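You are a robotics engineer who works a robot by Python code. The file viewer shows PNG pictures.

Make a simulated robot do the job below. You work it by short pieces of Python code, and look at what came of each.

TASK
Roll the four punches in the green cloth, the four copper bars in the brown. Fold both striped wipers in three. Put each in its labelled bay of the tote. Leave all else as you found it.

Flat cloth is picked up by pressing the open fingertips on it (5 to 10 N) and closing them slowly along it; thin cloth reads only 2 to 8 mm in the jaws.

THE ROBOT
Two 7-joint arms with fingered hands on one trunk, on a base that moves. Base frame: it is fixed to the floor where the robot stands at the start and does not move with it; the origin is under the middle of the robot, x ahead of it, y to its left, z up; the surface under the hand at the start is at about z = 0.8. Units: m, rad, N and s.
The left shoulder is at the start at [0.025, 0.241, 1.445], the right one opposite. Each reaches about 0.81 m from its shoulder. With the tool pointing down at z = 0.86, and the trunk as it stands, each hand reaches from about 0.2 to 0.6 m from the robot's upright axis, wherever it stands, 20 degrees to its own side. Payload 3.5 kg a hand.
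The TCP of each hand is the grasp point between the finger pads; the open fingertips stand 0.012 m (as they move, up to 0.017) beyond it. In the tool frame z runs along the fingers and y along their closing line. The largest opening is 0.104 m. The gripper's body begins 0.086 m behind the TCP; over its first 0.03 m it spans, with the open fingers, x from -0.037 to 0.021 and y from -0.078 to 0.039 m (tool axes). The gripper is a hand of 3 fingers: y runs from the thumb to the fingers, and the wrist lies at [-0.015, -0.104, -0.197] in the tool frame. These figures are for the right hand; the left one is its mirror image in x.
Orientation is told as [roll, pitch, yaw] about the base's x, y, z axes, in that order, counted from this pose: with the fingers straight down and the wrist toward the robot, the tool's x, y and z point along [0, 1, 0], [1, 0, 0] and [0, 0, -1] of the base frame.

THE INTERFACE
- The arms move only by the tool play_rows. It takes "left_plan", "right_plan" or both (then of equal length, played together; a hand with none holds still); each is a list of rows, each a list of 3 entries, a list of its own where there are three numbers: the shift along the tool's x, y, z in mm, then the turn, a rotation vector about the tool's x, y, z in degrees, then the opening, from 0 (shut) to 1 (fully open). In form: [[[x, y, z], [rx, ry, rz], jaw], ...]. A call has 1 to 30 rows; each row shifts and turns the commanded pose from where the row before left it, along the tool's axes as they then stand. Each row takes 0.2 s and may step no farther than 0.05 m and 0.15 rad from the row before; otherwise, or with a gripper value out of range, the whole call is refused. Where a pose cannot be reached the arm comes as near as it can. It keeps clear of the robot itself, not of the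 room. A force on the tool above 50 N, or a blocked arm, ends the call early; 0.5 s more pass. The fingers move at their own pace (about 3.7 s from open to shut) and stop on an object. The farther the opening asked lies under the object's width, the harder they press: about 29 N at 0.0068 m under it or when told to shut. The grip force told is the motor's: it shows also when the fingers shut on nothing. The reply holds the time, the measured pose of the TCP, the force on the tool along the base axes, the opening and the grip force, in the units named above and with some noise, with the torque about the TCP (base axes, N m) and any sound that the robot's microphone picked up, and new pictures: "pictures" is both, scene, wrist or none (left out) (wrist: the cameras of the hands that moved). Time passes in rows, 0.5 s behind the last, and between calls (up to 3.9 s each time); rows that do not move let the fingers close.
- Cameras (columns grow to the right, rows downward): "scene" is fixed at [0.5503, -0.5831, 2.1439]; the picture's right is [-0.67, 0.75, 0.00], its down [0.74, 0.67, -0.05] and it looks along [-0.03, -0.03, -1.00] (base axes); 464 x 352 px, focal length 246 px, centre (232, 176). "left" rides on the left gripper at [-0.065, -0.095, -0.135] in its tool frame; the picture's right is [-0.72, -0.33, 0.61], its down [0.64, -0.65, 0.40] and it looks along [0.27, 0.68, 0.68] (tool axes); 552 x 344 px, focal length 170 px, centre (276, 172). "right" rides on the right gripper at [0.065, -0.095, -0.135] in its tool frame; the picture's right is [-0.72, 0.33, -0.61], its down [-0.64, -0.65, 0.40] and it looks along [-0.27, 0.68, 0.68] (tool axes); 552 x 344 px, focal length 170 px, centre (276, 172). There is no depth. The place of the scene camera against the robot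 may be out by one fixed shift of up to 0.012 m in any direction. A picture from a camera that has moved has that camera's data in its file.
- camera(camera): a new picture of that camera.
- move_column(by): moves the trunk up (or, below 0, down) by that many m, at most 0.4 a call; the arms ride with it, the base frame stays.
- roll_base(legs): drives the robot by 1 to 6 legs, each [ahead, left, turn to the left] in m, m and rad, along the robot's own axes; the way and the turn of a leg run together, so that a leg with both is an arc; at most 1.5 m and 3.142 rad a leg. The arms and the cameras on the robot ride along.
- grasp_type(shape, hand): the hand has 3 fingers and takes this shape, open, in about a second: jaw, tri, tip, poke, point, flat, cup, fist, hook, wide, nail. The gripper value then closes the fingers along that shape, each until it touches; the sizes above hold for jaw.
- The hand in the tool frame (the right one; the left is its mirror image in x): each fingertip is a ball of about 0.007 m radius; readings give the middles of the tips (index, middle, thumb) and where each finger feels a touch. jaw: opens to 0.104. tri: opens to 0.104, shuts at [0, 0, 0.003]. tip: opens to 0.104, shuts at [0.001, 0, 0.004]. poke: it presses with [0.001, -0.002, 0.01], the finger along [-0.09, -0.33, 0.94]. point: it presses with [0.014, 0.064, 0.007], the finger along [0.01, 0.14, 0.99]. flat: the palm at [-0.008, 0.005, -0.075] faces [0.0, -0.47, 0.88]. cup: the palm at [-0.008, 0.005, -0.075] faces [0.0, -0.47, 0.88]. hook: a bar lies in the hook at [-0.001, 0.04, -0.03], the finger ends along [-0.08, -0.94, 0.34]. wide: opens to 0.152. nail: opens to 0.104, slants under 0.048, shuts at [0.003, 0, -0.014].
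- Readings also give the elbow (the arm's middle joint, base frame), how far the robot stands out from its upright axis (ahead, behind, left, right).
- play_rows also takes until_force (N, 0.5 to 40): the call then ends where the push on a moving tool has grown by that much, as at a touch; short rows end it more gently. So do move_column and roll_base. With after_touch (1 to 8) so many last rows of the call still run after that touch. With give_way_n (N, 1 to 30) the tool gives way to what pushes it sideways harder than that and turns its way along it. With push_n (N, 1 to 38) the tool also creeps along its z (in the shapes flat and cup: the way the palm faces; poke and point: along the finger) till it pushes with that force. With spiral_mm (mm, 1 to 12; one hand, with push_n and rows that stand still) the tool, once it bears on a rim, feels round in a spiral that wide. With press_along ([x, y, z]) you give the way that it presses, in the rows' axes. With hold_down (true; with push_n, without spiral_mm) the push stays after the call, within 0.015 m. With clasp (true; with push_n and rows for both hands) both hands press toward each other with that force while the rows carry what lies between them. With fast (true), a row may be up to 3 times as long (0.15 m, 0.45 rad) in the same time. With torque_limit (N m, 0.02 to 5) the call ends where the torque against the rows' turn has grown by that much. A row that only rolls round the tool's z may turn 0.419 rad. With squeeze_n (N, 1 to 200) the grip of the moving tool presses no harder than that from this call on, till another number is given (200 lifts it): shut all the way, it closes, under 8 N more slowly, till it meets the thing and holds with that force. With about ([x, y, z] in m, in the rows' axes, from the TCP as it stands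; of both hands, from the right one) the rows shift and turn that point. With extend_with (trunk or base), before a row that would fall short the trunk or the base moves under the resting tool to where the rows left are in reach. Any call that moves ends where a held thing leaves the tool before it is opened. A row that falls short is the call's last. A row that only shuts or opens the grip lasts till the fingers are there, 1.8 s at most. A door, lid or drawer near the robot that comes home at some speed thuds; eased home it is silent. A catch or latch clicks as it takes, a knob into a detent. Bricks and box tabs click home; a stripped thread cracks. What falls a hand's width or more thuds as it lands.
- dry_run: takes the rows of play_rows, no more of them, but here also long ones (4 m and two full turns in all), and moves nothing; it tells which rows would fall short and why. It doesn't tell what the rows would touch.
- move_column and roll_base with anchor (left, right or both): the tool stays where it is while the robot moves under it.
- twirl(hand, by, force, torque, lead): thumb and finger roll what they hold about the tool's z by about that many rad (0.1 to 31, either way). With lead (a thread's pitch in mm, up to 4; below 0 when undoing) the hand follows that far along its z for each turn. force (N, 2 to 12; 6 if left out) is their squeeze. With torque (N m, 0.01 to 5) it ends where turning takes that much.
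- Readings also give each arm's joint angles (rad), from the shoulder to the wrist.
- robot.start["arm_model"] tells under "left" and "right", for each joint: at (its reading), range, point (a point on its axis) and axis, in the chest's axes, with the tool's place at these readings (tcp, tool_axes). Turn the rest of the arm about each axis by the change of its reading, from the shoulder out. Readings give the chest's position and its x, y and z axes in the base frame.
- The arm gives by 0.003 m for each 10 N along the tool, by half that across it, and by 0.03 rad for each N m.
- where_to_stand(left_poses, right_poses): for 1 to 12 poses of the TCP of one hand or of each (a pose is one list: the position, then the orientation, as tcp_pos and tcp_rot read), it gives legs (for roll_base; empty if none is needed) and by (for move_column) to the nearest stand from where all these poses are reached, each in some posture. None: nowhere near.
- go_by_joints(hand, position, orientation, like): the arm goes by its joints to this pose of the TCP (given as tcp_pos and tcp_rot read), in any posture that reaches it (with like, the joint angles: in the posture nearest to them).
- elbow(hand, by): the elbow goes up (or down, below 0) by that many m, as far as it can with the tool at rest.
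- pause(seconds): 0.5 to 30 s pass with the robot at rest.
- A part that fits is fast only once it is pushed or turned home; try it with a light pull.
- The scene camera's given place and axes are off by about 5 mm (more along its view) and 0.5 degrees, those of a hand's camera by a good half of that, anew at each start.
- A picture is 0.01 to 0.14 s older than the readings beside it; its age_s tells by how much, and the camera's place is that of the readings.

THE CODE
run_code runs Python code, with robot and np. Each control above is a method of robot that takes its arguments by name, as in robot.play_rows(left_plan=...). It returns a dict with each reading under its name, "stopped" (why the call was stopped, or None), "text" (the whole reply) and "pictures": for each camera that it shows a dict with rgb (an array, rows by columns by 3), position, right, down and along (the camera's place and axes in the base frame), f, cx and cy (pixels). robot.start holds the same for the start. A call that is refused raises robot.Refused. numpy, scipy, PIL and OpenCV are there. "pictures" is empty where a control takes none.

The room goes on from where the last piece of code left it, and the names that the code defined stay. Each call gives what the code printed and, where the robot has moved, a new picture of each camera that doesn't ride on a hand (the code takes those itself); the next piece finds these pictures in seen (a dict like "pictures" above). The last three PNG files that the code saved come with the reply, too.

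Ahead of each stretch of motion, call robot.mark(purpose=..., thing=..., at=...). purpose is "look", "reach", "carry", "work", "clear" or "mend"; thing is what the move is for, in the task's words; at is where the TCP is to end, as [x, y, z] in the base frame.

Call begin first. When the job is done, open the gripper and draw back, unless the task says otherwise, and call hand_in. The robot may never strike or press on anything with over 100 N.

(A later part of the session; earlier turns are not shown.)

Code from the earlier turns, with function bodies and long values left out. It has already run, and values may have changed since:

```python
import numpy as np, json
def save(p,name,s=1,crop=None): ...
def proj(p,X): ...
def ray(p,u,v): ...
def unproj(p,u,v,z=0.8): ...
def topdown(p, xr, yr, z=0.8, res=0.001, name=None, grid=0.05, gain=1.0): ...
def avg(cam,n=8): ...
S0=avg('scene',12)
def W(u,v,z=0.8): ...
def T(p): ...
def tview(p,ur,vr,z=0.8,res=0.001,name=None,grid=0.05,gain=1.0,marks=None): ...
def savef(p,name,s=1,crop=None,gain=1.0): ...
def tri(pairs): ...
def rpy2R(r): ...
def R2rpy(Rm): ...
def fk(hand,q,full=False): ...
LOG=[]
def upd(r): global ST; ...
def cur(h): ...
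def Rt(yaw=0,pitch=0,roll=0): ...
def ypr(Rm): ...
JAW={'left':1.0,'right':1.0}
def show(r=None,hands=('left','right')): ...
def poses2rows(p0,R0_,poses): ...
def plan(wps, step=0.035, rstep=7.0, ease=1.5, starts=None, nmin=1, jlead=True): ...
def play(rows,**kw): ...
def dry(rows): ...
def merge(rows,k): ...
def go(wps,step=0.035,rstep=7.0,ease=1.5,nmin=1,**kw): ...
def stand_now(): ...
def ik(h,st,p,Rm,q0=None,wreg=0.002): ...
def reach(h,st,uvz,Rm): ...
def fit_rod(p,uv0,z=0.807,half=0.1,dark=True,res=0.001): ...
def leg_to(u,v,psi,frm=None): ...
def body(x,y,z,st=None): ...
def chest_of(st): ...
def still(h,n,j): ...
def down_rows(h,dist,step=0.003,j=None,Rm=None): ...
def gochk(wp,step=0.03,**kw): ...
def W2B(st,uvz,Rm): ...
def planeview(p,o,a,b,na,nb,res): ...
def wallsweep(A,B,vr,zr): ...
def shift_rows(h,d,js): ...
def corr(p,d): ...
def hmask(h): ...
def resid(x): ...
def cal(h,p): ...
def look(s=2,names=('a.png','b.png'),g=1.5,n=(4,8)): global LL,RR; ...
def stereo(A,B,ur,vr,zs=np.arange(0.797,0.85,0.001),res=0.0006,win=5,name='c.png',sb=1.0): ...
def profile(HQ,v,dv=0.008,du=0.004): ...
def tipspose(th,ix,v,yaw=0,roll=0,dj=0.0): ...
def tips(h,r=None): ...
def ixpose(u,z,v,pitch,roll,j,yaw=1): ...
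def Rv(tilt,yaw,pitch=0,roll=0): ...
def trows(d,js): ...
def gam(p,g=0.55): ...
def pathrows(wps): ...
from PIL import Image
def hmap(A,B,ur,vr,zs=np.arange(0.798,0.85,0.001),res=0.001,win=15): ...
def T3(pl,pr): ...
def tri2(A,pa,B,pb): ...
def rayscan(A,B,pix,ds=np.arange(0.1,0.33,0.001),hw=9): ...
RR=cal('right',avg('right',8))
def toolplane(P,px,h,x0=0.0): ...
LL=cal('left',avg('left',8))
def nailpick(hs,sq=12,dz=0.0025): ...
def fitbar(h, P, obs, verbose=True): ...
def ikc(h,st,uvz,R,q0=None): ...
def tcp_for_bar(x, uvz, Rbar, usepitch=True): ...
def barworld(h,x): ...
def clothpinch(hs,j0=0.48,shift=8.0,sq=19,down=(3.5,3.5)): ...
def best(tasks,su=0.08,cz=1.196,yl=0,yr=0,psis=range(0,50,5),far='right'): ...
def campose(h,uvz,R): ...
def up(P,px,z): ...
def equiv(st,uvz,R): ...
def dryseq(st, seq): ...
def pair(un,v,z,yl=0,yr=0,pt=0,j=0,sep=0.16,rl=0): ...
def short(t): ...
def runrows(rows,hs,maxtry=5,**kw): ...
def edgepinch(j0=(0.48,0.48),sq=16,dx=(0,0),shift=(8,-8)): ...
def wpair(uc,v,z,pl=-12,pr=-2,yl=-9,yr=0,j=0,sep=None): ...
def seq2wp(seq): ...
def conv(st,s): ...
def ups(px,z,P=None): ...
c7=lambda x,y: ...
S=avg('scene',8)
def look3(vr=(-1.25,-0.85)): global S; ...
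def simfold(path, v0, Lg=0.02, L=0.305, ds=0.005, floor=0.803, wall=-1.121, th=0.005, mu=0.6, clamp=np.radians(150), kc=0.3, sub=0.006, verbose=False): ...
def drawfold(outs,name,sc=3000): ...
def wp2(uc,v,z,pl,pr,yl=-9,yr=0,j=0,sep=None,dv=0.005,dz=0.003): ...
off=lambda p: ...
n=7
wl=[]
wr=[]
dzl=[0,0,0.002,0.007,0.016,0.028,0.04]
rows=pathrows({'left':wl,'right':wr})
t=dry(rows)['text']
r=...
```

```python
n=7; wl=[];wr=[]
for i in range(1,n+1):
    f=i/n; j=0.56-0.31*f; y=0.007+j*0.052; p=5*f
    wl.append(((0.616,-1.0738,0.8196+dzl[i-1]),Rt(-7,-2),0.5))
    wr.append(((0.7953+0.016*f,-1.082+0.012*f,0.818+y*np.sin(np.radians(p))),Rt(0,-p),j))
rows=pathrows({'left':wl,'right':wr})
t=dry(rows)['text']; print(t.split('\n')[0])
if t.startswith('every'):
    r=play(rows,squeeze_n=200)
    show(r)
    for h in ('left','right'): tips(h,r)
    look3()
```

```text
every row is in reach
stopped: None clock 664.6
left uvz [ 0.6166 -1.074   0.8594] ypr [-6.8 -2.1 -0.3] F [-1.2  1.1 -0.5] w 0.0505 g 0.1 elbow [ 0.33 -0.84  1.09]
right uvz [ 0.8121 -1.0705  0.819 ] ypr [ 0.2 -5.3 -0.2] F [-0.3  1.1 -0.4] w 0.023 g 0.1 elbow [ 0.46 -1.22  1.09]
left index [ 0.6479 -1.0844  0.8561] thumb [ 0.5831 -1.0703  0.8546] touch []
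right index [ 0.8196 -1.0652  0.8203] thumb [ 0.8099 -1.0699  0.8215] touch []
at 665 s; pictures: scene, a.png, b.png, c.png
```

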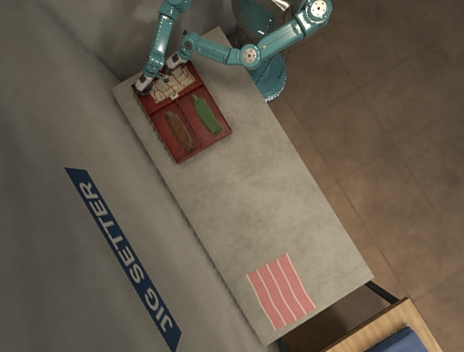

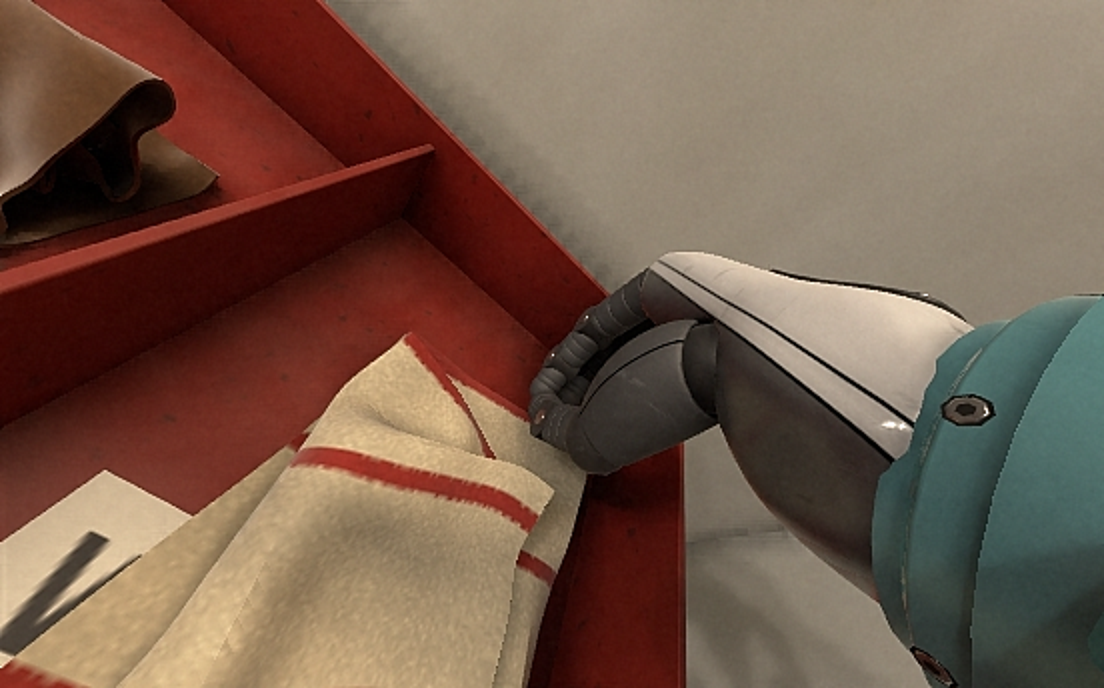

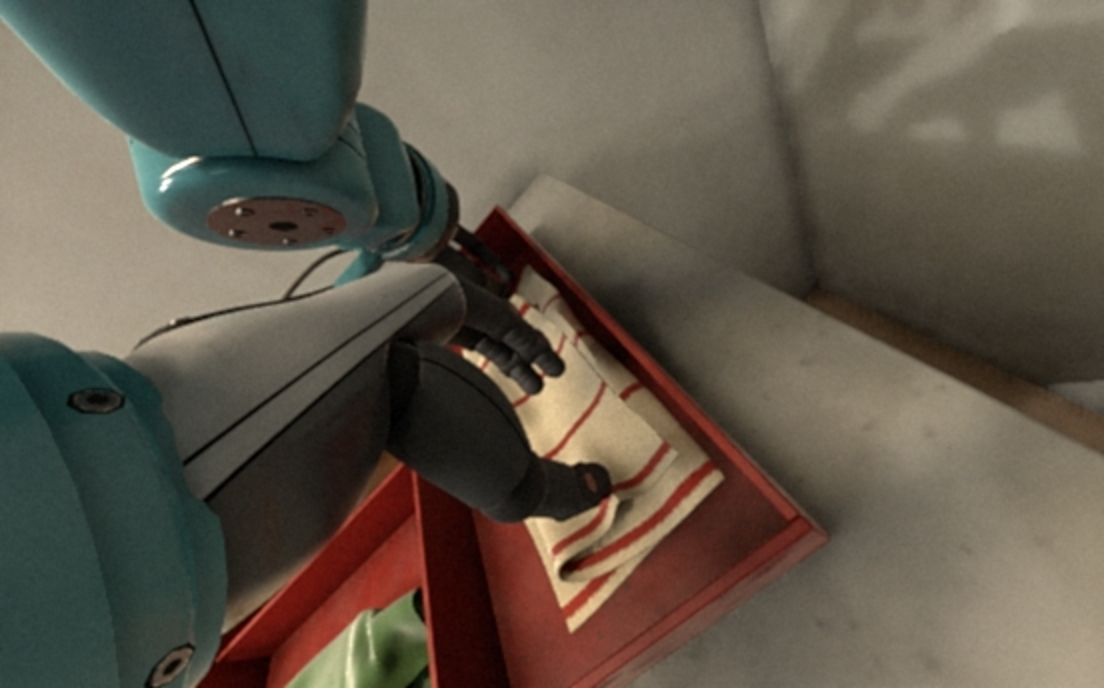

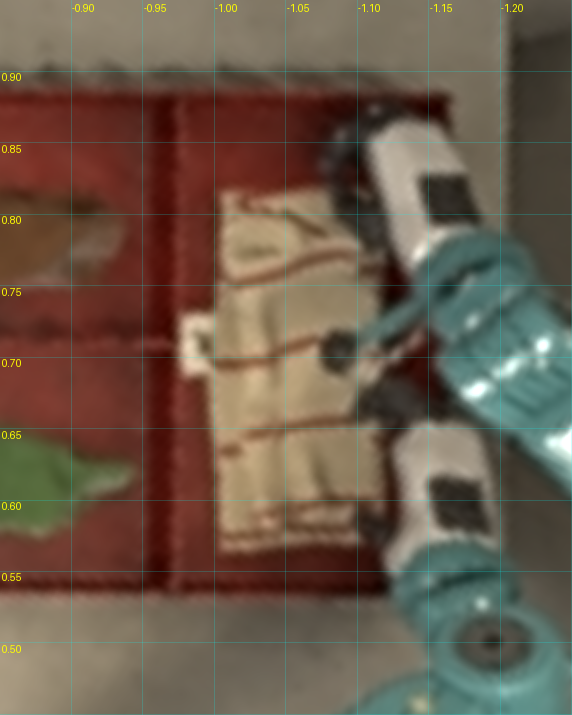

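```python
tview(RR,(0.68,0.86),(-1.13,-0.97),z=0.815,res=0.0002,name='a.png',gain=1.5,grid=0.02)
tview(LL,(0.53,0.83),(-1.14,-0.96),z=0.812,res=0.0004,name='b.png',gain=2.2)
savef(RR,'c.png',7,(140,150,310,320),1.5)
print(r['text'])
```

```text
clock: 664.6
left_tcp_pos: [0.2736, -1.2078, 0.8594]
left_tcp_rot: [-0.005, -0.037, -0.417]
left_contact_force: [-0.8, 1.4, -0.5]
left_ft_torque: [-0.18, -0.13, -0.09]
left_gripper_width: 0.0505
left_grip_force: 0.1
left_shape: jaw
left_fingertips: [[-0.0067, 0.0321, 0.0045], [0.0108, 0.0334, 0.004], [-0.0003, -0.0339, 0.0035]]
left_joint angles: [1.314, -0.267, -1.515, 0.969, 0.606, -1.059, 1.011]
left_elbow: [0.066, -0.894, 1.087]
right_tcp_pos: [0.4614, -1.262, 0.819]
right_tcp_rot: [-0.004, -0.092, -0.295]
right_contact_force: [0.0, 1.1, -0.4]
right_ft_torque: [-0.12, -0.03, -0.06]
right_gripper_width: 0.023
right_grip_force: 0.1
right_shape: jaw
right_fingertips: [[0.0053, 0.0076, -0.0006], [-0.0106, 0.0147, 0.0005], [0.0006, -0.0019, -0.0027]]
right_joint angles: [1.365, 0.22, -1.546, 0.569, 0.784, -0.749, 1.018]
right_elbow: [0.083, -1.305, 1.094]
left joints allow a turn about the tool's z of: [0.873, -0.349]
right joints allow a turn about the tool's z of: [0.175, -0.349]
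trunk travel left (down, up): [-0.291, 0.463]
robot x, y, heading: [-0.2651, -1.0217, -0.01]
stands out: [0.78, 0.24, 0.3, 0.34]
chest position: [-0.2171, -1.0238, 1.1969]
chest axes: [[0.9908, -0.0115, -0.135], [0.0117, 0.9999, 0.0001], [0.135, -0.0017, 0.9908]]
at 665 s; pictures: a.png, b.png, c.png
```

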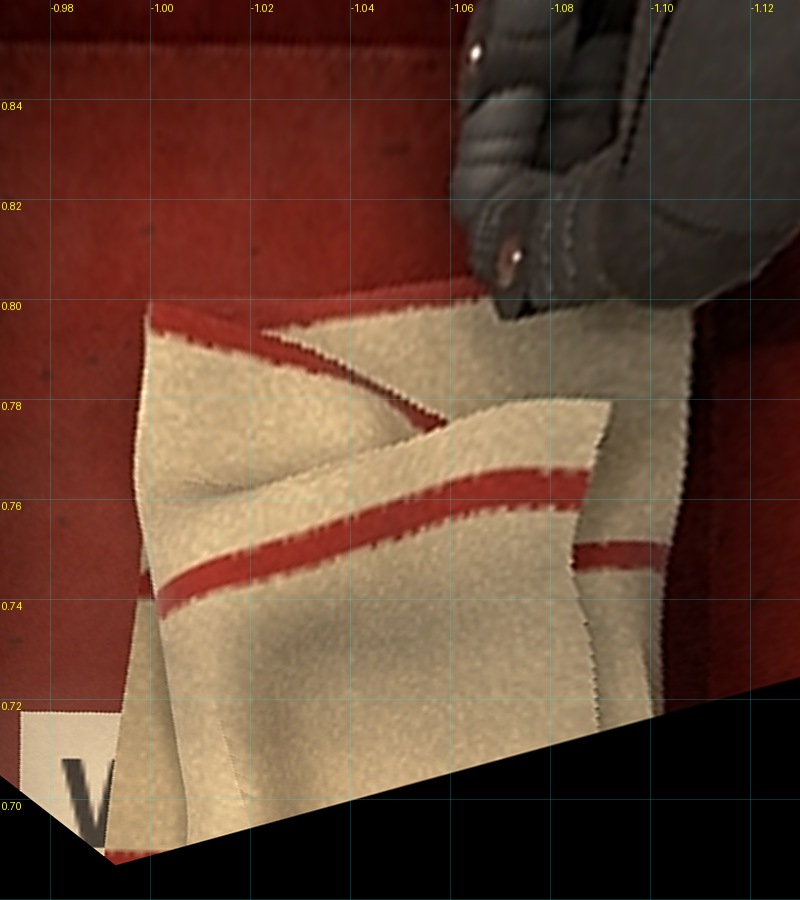

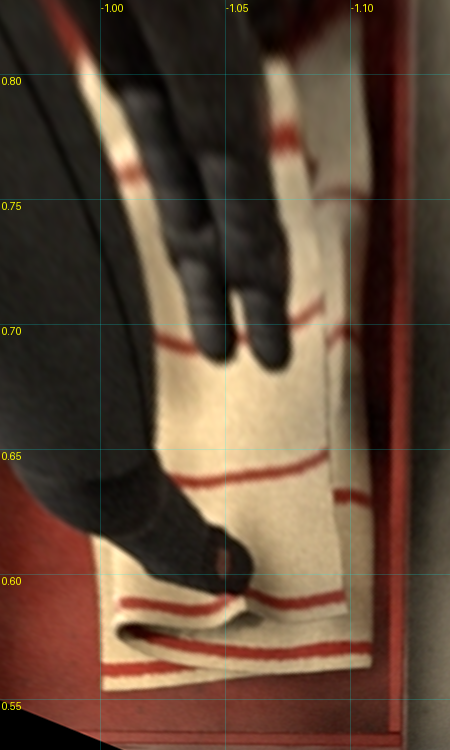

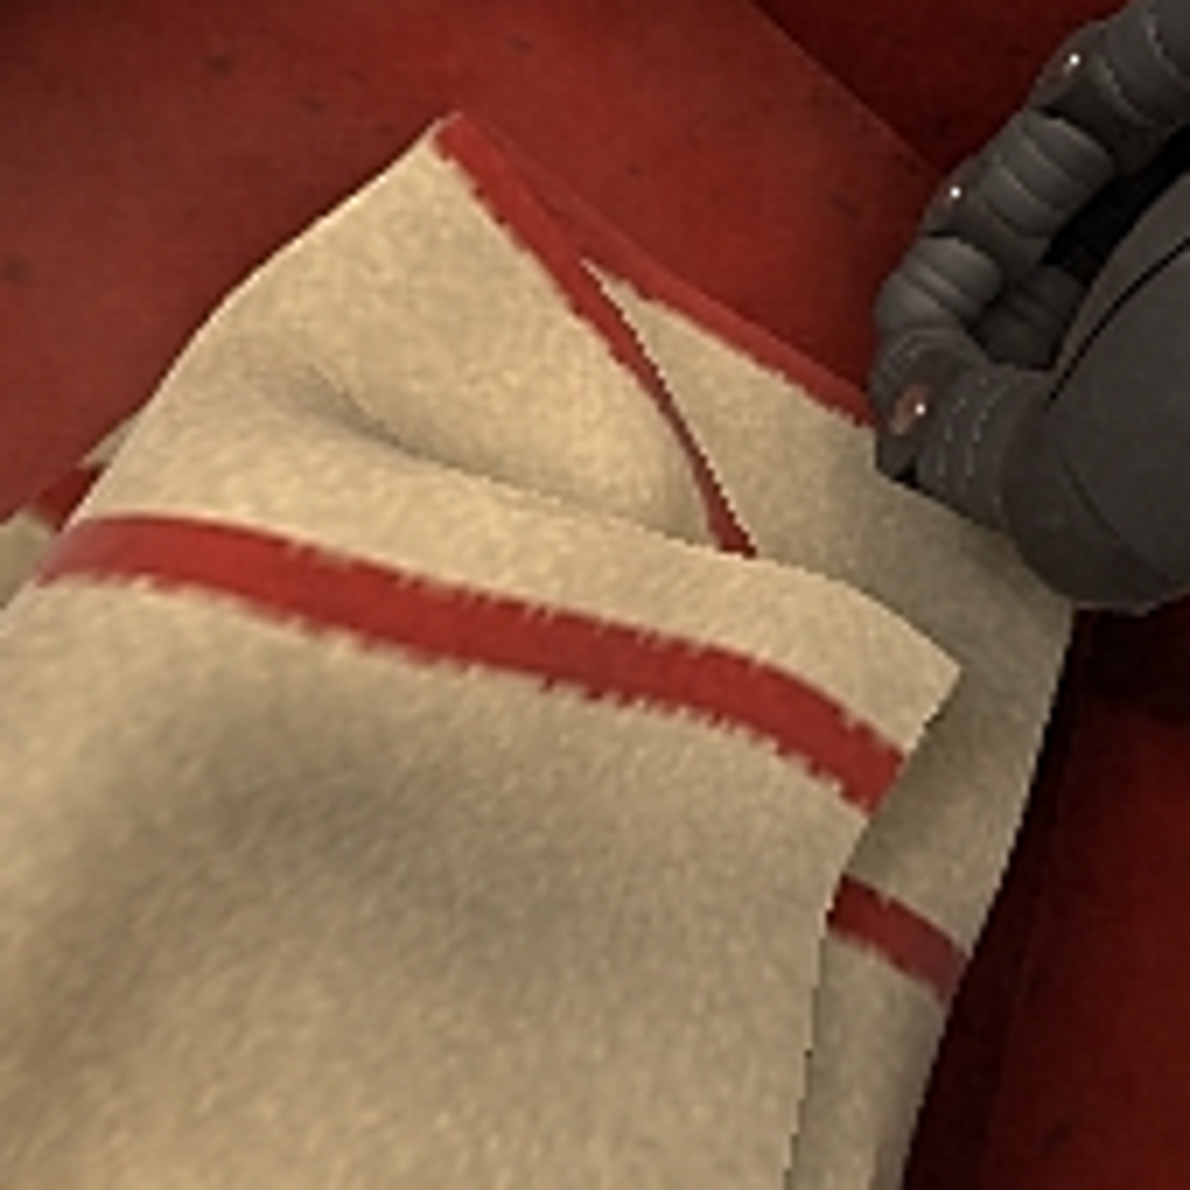

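```python
robot.mark(purpose='mend',thing='cream striped wiper',at=list(W(0.781,-1.04,0.845)))
r=gochk({'left':[((0.622,-1.062,0.85),Rt(-6,-2),0.5),((0.63,-1.052,0.836),Rt(-6,-1),0.5)],'right':[((0.803,-1.06,0.84),Rt(0,-6),0.35),((0.782,-1.04,0.85),Rt(0,-7),0.4)]},step=0.014)
show(r)
r=upd(robot.grasp_type(shape='poke',hand='right')); JAW['right']=1.0
print(r['text']); tips('right',r)
look3()
```

```text
stopped: None clock 666.4
left uvz [ 0.6293 -1.0514  0.8367] ypr [-6.3 -1.1  0.1] F [-0.7  0.2  0. ] w 0.0505 g 0.1 elbow [ 0.32 -0.83  1.08]
right uvz [ 0.7814 -1.0394  0.8505] ypr [-0.4 -6.7  0.2] F [ 0.8  1.1 -0.4] w 0.0402 g 0.1 elbow [ 0.47 -1.25  1.1 ]
clock: 668.0
left_tcp_pos: [0.2924, -1.19, 0.8368]
left_tcp_rot: [0.003, -0.021, -0.408]
left_contact_force: [-1.3, 1.0, -0.2]
left_ft_torque: [-0.09, -0.18, 0.0]
left_gripper_width: 0.0505
left_grip_force: 0.1
left_shape: jaw
left_fingertips: [[-0.0067, 0.0321, 0.0045], [0.0108, 0.0334, 0.004], [-0.0003, -0.0339, 0.0035]]
left_joint angles: [1.288, -0.265, -1.511, 0.86, 0.623, -0.984, 0.941]
left_elbow: [0.064, -0.893, 1.081]
right_tcp_pos: [0.441, -1.2229, 0.8505]
right_tcp_rot: [0.003, -0.117, -0.304]
right_contact_force: [0.5, 0.2, -0.2]
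right_ft_torque: [-0.01, 0.03, 0.01]
right_gripper_width: 0.0
right_grip_force: 0.2
right_shape: poke
right_fingertips: [[0.0031, 0.0063, 0.0048], [-0.0086, -0.0027, -0.0419], [0.0114, 0.0005, -0.0376]]
right_joint angles: [1.4, 0.318, -1.559, 0.932, 0.644, -0.958, 1.253]
right_elbow: [0.081, -1.334, 1.105]
trunk travel left (down, up): [-0.291, 0.463]
robot x, y, heading: [-0.2651, -1.0217, -0.01]
stands out: [0.75, 0.24, 0.3, 0.37]
chest position: [-0.2175, -1.0236, 1.1969]
chest axes: [[0.9908, -0.0116, -0.1347], [0.0117, 0.9999, 0.0], [0.1346, -0.0016, 0.9909]]
right index [ 0.7879 -1.0361  0.8465] thumb [ 0.7773 -1.0279  0.8879] touch []
at 668 s; pictures: scene, a.png, b.png, c.png
```

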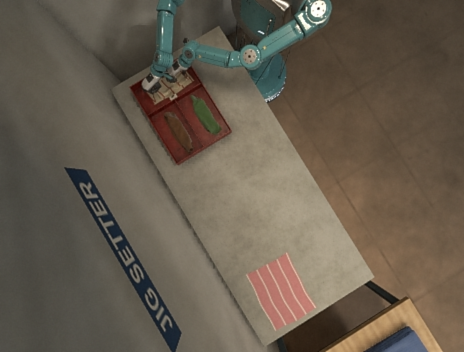

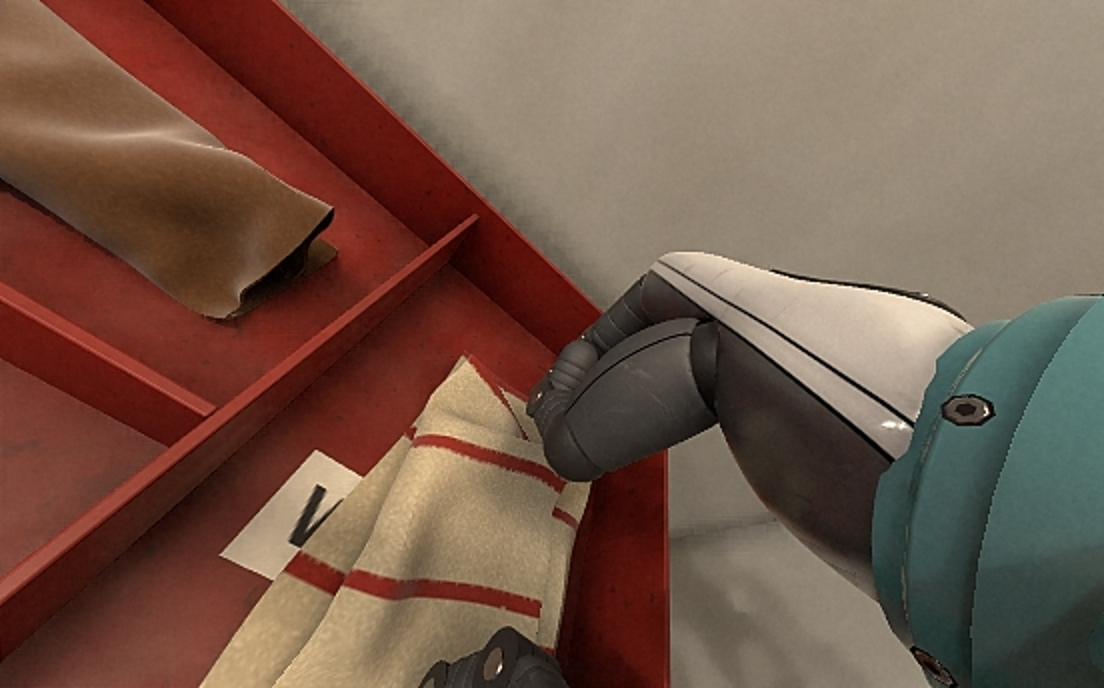

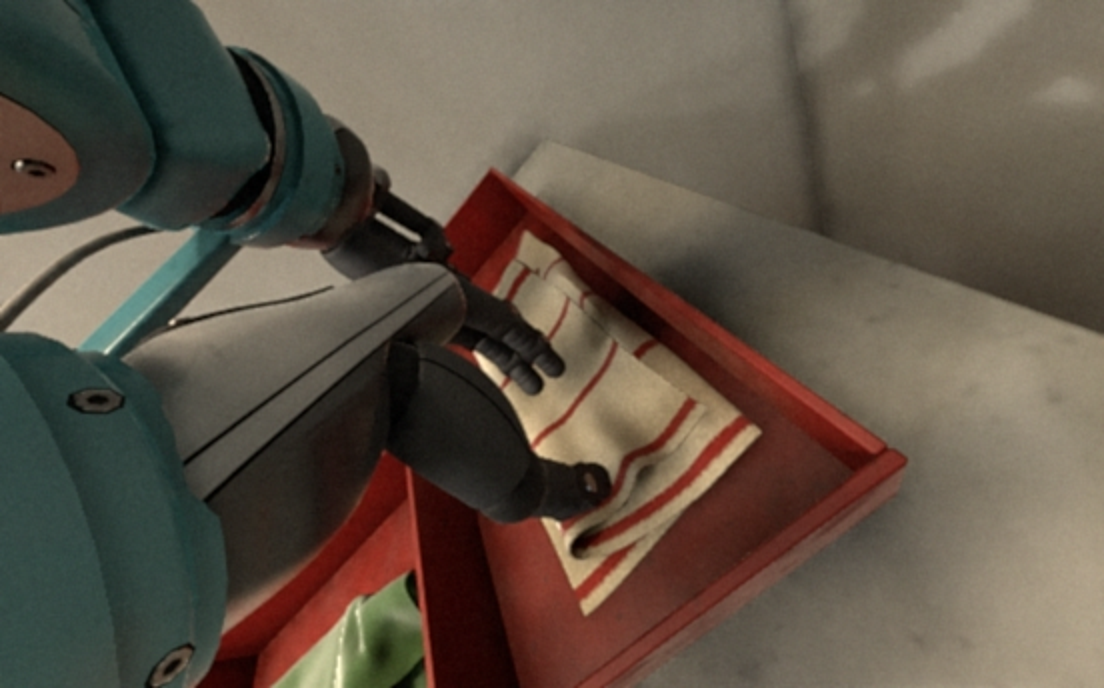

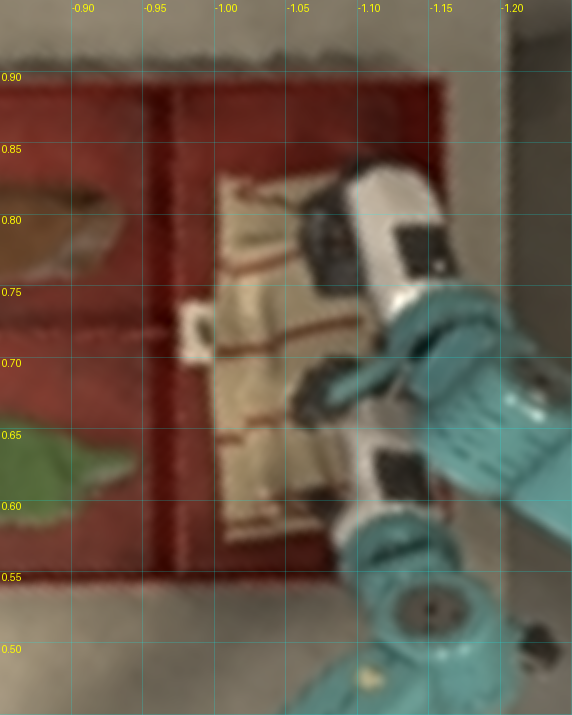

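```python
a=tview(S0 if isinstance(S0,dict) and 'rgb' in S0 else S,(0.48,0.95),(-1.22,-0.55),z=0.86,res=0.001,grid=0.05,gain=1.4)
b=tview(S,(0.48,0.95),(-1.22,-0.55),z=0.86,res=0.001,grid=0.05,gain=1.4)
Image.fromarray(np.vstack([a,b])).save('c.png')
tview(RR,(0.70,0.90),(-1.14,-0.93),z=0.812,res=0.00025,name='a.png',gain=1.5,grid=0.02)
tview(RR,(0.70,0.92),(-1.16,-0.85),z=0.86,res=0.0004,name='b.png',gain=1.5,grid=0.02)
```

```text
at 668 s; pictures: c.png, a.png, b.png
```

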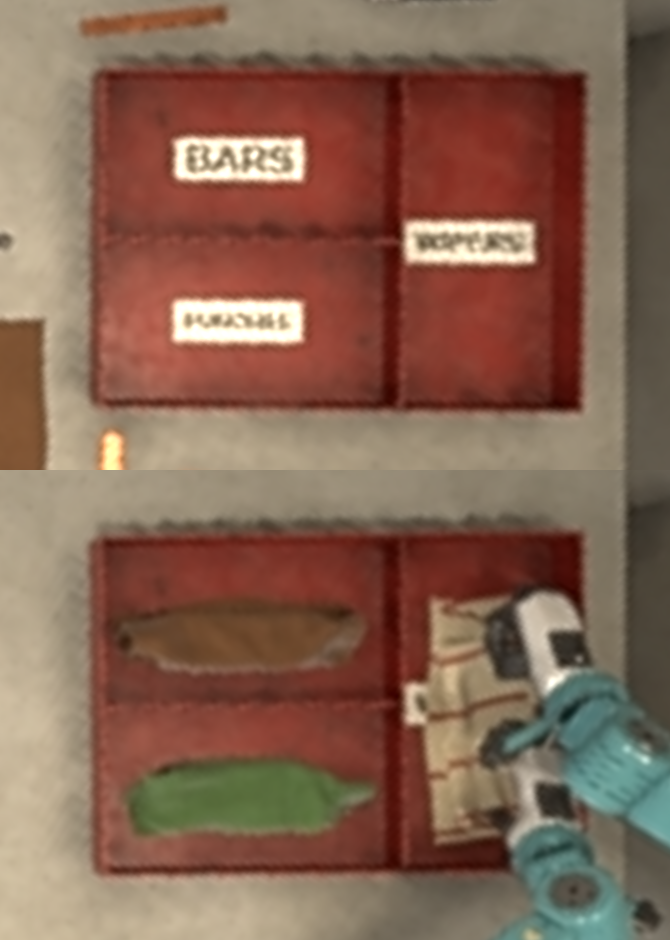

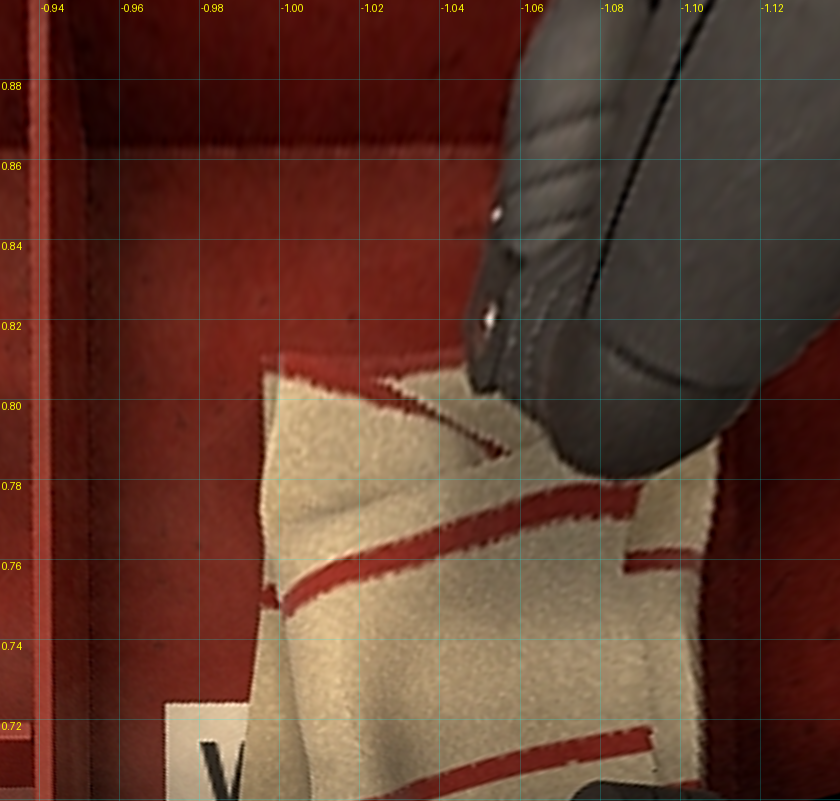

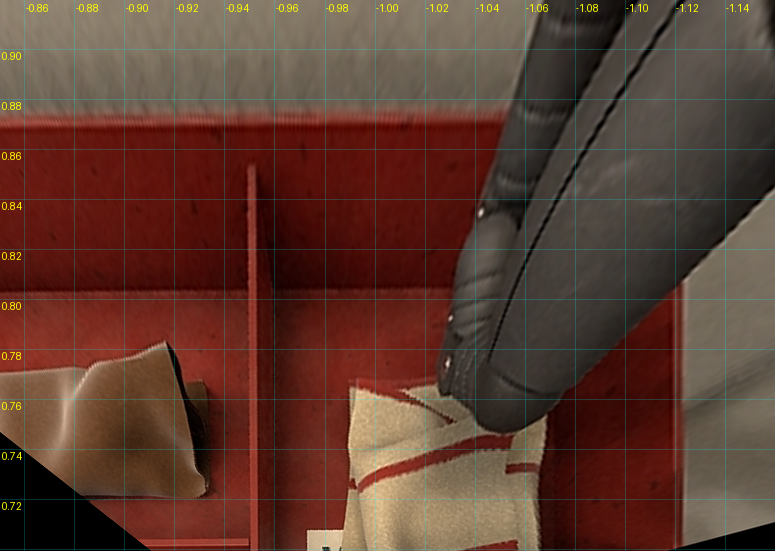

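```python
robot.mark(purpose='mend',thing='cream striped wiper',at=list(W(0.783,-1.041,0.819)))
zl=[0.831,0.826,0.822,0.820,0.8185,0.818]; zr=[0.842,0.833,0.826,0.822,0.820,0.819]
rows=pathrows({'left':[((0.634,-1.052,z),Rt(-6,-1),0.5) for z in zl],'right':[((0.783,-1.041,z),Rt(0,-7),1.0) for z in zr]})
r=play(rows,until_force=6)
show(r)
for h in ('left','right'): tips(h,r)
look(names=None); savef(RR,'a.png',5,(170,130,370,300),1.5)
```

```text
stopped: None clock 670.1
left uvz [ 0.634  -1.0523  0.8187] ypr [-6.  -0.7  0. ] F [-0.5  1.7  3. ] w 0.051 g 0.0 elbow [ 0.32 -0.85  1.08]
right uvz [ 0.7829 -1.0411  0.8187] ypr [ 0.2 -7.1 -0.1] F [0.2 0.5 0.4] w 0.0 g 0.0 elbow [ 0.46 -1.24  1.09]
left index [ 0.6653 -1.0623  0.8146] thumb [ 0.6003 -1.049   0.8148] touch []
right index [ 0.7835 -1.0389  0.8155] thumb [ 0.7746 -1.0352  0.859 ] touch []
at 670 s; pictures: scene, a.png
```

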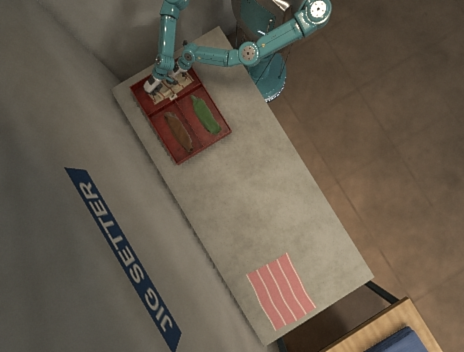

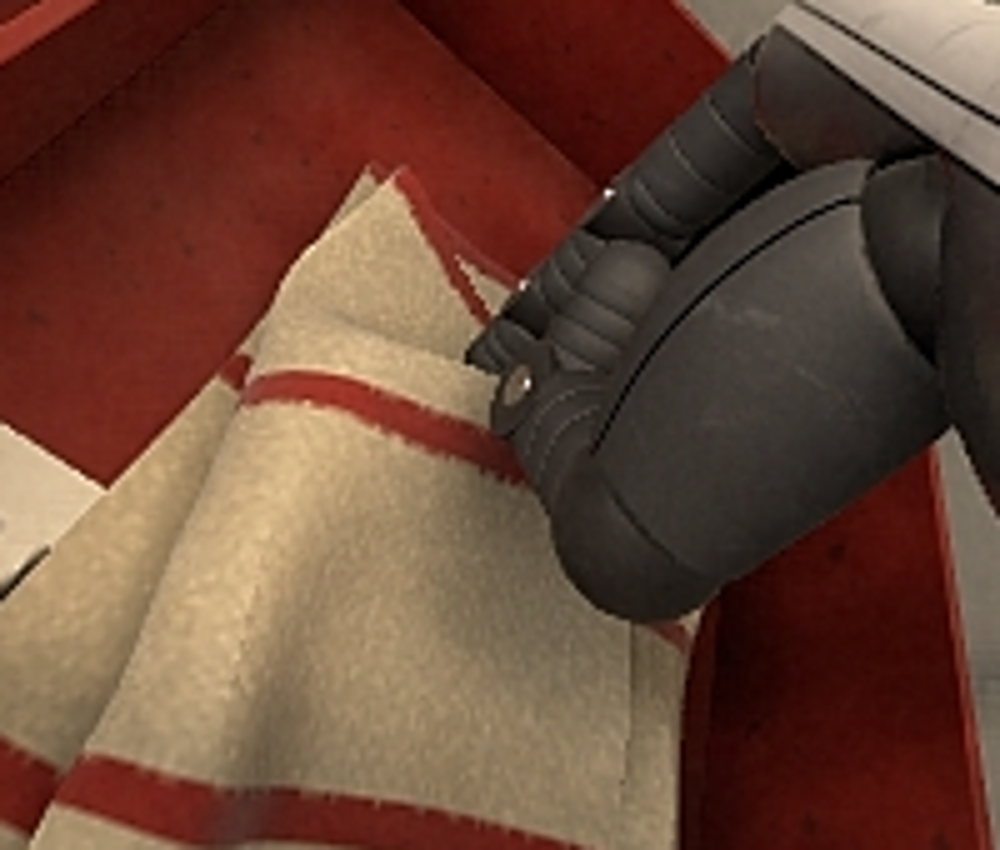

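```python
robot.mark(purpose='mend',thing='cream striped wiper',at=list(W(0.811,-1.046,0.8175)))
wr=[((0.783+du,-1.041-du*0.18,z),Rt(0,-7),1.0) for du,z in [(0.001,0.8178),(0.005,0.8175),(0.011,0.8175),(0.017,0.8175),(0.023,0.8175),(0.028,0.8175)]]
rows=pathrows({'right':wr}); t=dry(rows)['text']; print(t.split('\n')[0])
if t.startswith('every'):
    r=play(rows); show(r); tips('right',r)
    look(names=None); savef(RR,'a.png',5,(150,130,370,330),1.5); savef(LL,'b.png',5,(220,80,420,320),2.2)
    tview(RR,(0.70,0.90),(-1.14,-0.93),z=0.812,res=0.00025,name='c.png',gain=1.5,grid=0.02)
```

```text
every row is in reach
stopped: None clock 671.8
left uvz [ 0.6339 -1.0524  0.8186] ypr [-6.  -0.7  0.1] F [-1.   0.9  2.8] w 0.0516 g 0.0 elbow [ 0.32 -0.85  1.08]
right uvz [ 0.8111 -1.0457  0.8182] ypr [ 0.2 -7.1 -0.1] F [-0.   0.7  0.3] w 0.0 g 0.1 elbow [ 0.46 -1.2   1.09]
right index [ 0.8117 -1.0435  0.815 ] thumb [ 0.8028 -1.0398  0.8585] touch []
at 672 s; pictures: scene, a.png, b.png, c.png
```

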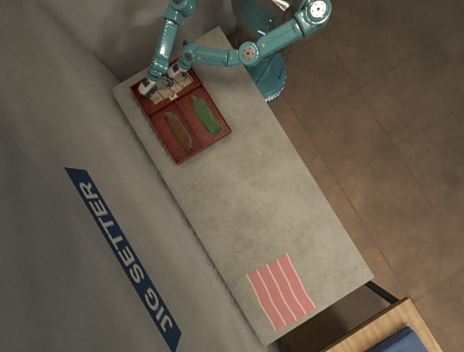

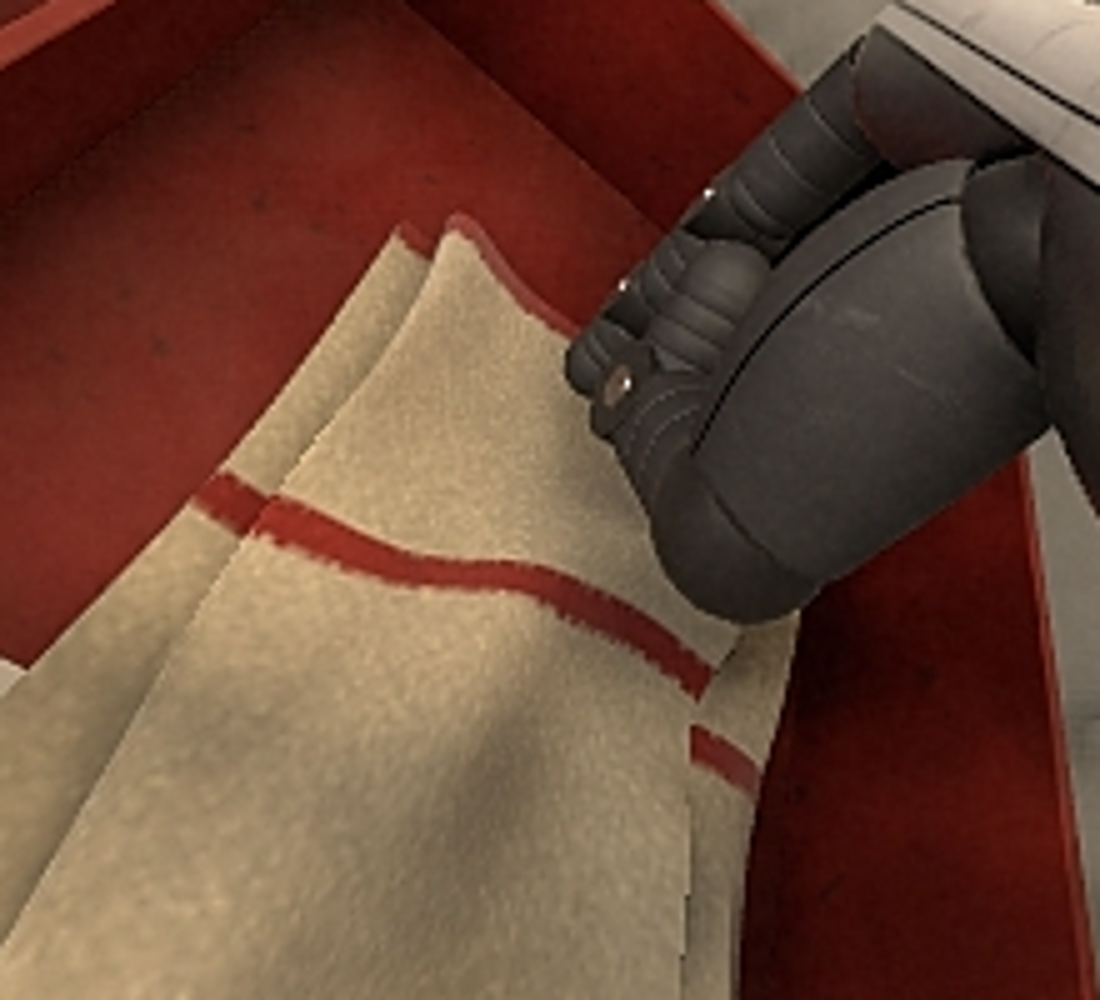

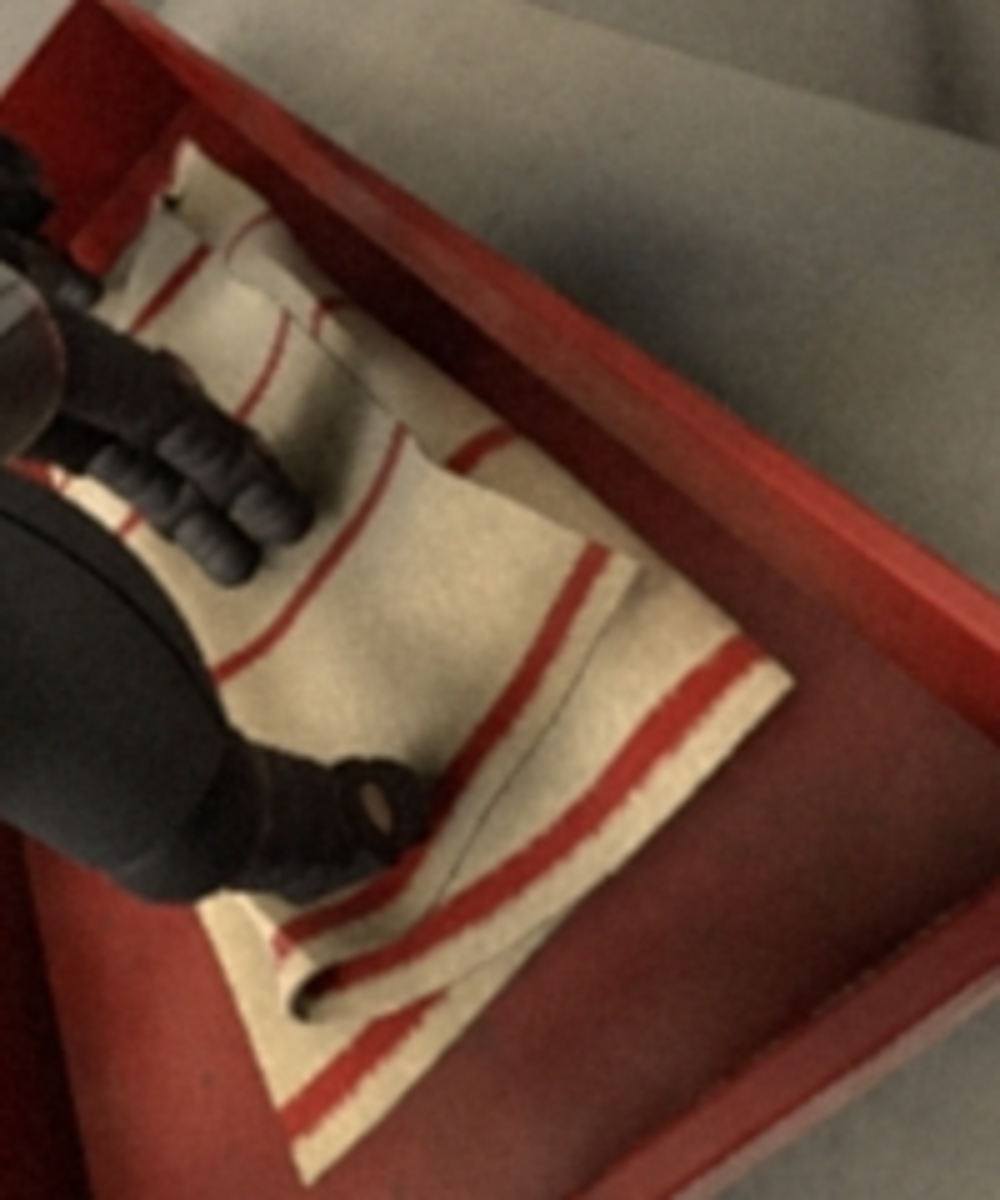

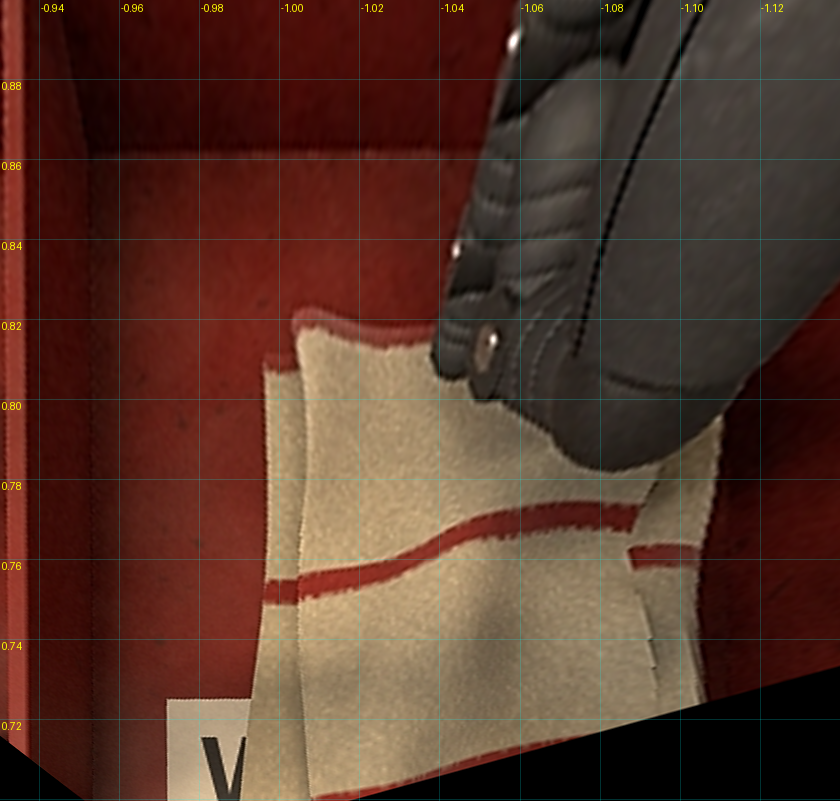

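```python
f=lambda x,y:((220+x/5)*2,(80+y/5)*2)
for p in [(210,248),(160,203),(186,142),(268,213)]:
    print(p,np.round(up(LL,f(*p),0.815),4))
robot.mark(purpose='clear',thing='cream striped wiper',at=list(W(0.80,-1.04,0.90)))
r=gochk({'left':[((0.634,-1.052,0.85),Rt(-6,-2),0.5),((0.632,-1.045,0.90),Rt(-7,-5),0.48)],'right':[((0.811,-1.045,0.85),Rt(0,-7),1.0),((0.805,-1.035,0.90),Rt(0,-8),1.0)]},step=0.025)
show(r)
look3()
tview(RR,(0.66,0.90),(-1.14,-0.93),z=0.814,res=0.0003,name='a.png',gain=1.5,grid=0.02)
tview(LL,(0.53,0.88),(-1.14,-0.93),z=0.814,res=0.0004,name='b.png',gain=2.2,grid=0.02)
```

```text
(210, 248) [ 0.768 -1.086  0.815]
(160, 203) [ 0.814 -1.083  0.815]
(186, 142) [ 0.83  -1.104  0.815]
(268, 213) [ 0.757 -1.106  0.815]
stopped: None clock 673.3
left uvz [ 0.6321 -1.0449  0.8998] ypr [-6.9 -4.9  0.1] F [-1.   0.1 -0.5] w 0.0502 g 0.1 elbow [ 0.33 -0.8   1.1 ]
right uvz [ 0.8055 -1.0358  0.8993] ypr [-0.2 -8.1 -0.1] F [ 0.6  0.6 -0.9] w 0.0 g 0.0 elbow [ 0.48 -1.24  1.13]
at 673 s; pictures: scene, c.png, a.png, b.png
```

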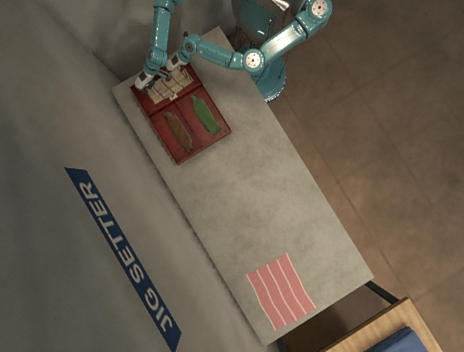

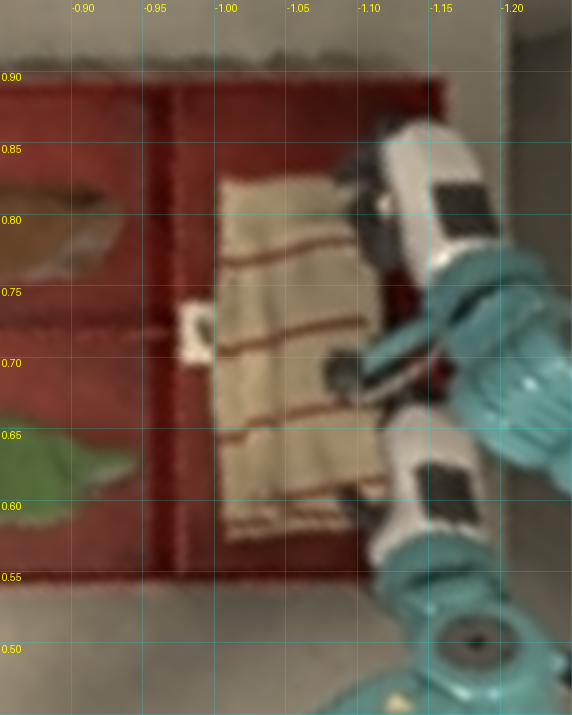

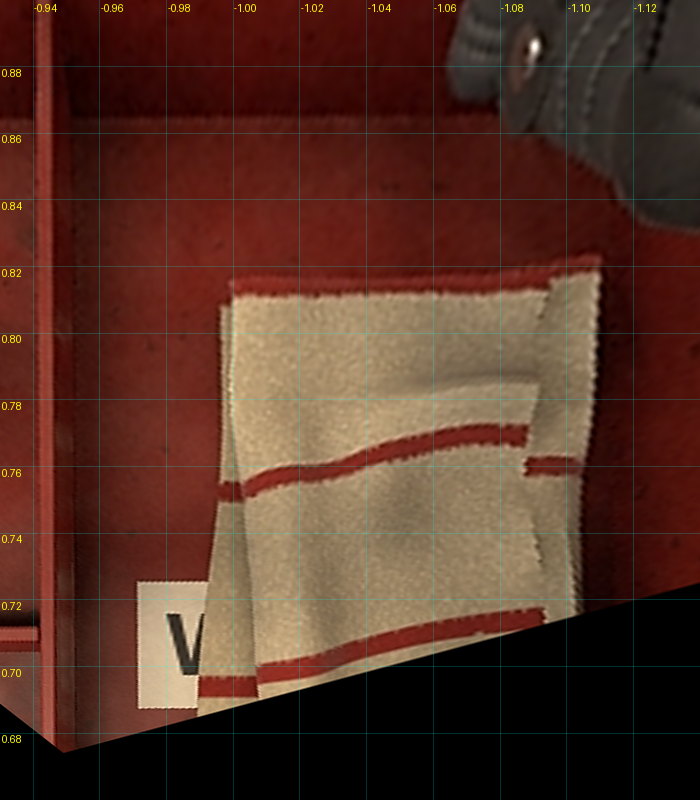

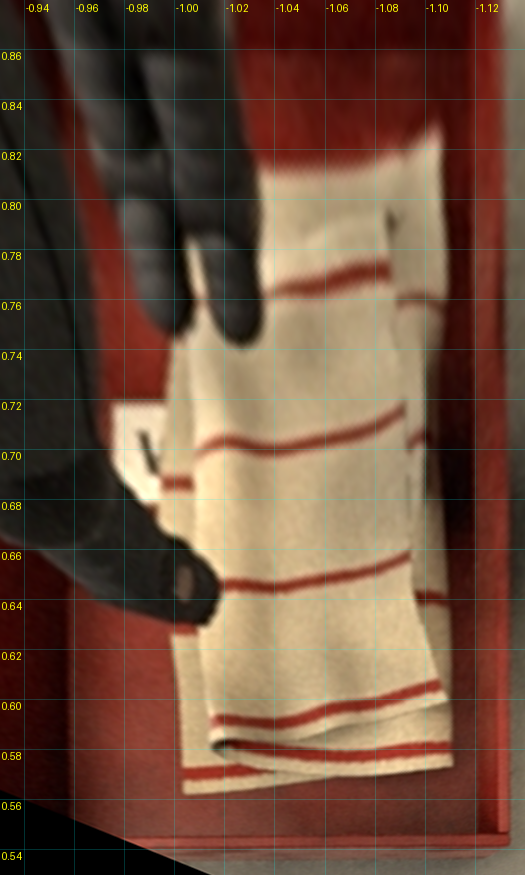

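```python
print(stand_now())
tview(S,(0.55,0.95),(-0.02,0.44),z=0.802,res=0.0005,name='c.png',gain=1.2,grid=0.02)
```

```text
(np.float64(0.0470402720668077), np.float64(-1.0544838134385377), np.float64(16.52704220486918), 1.197)
at 673 s; pictures: c.png
```

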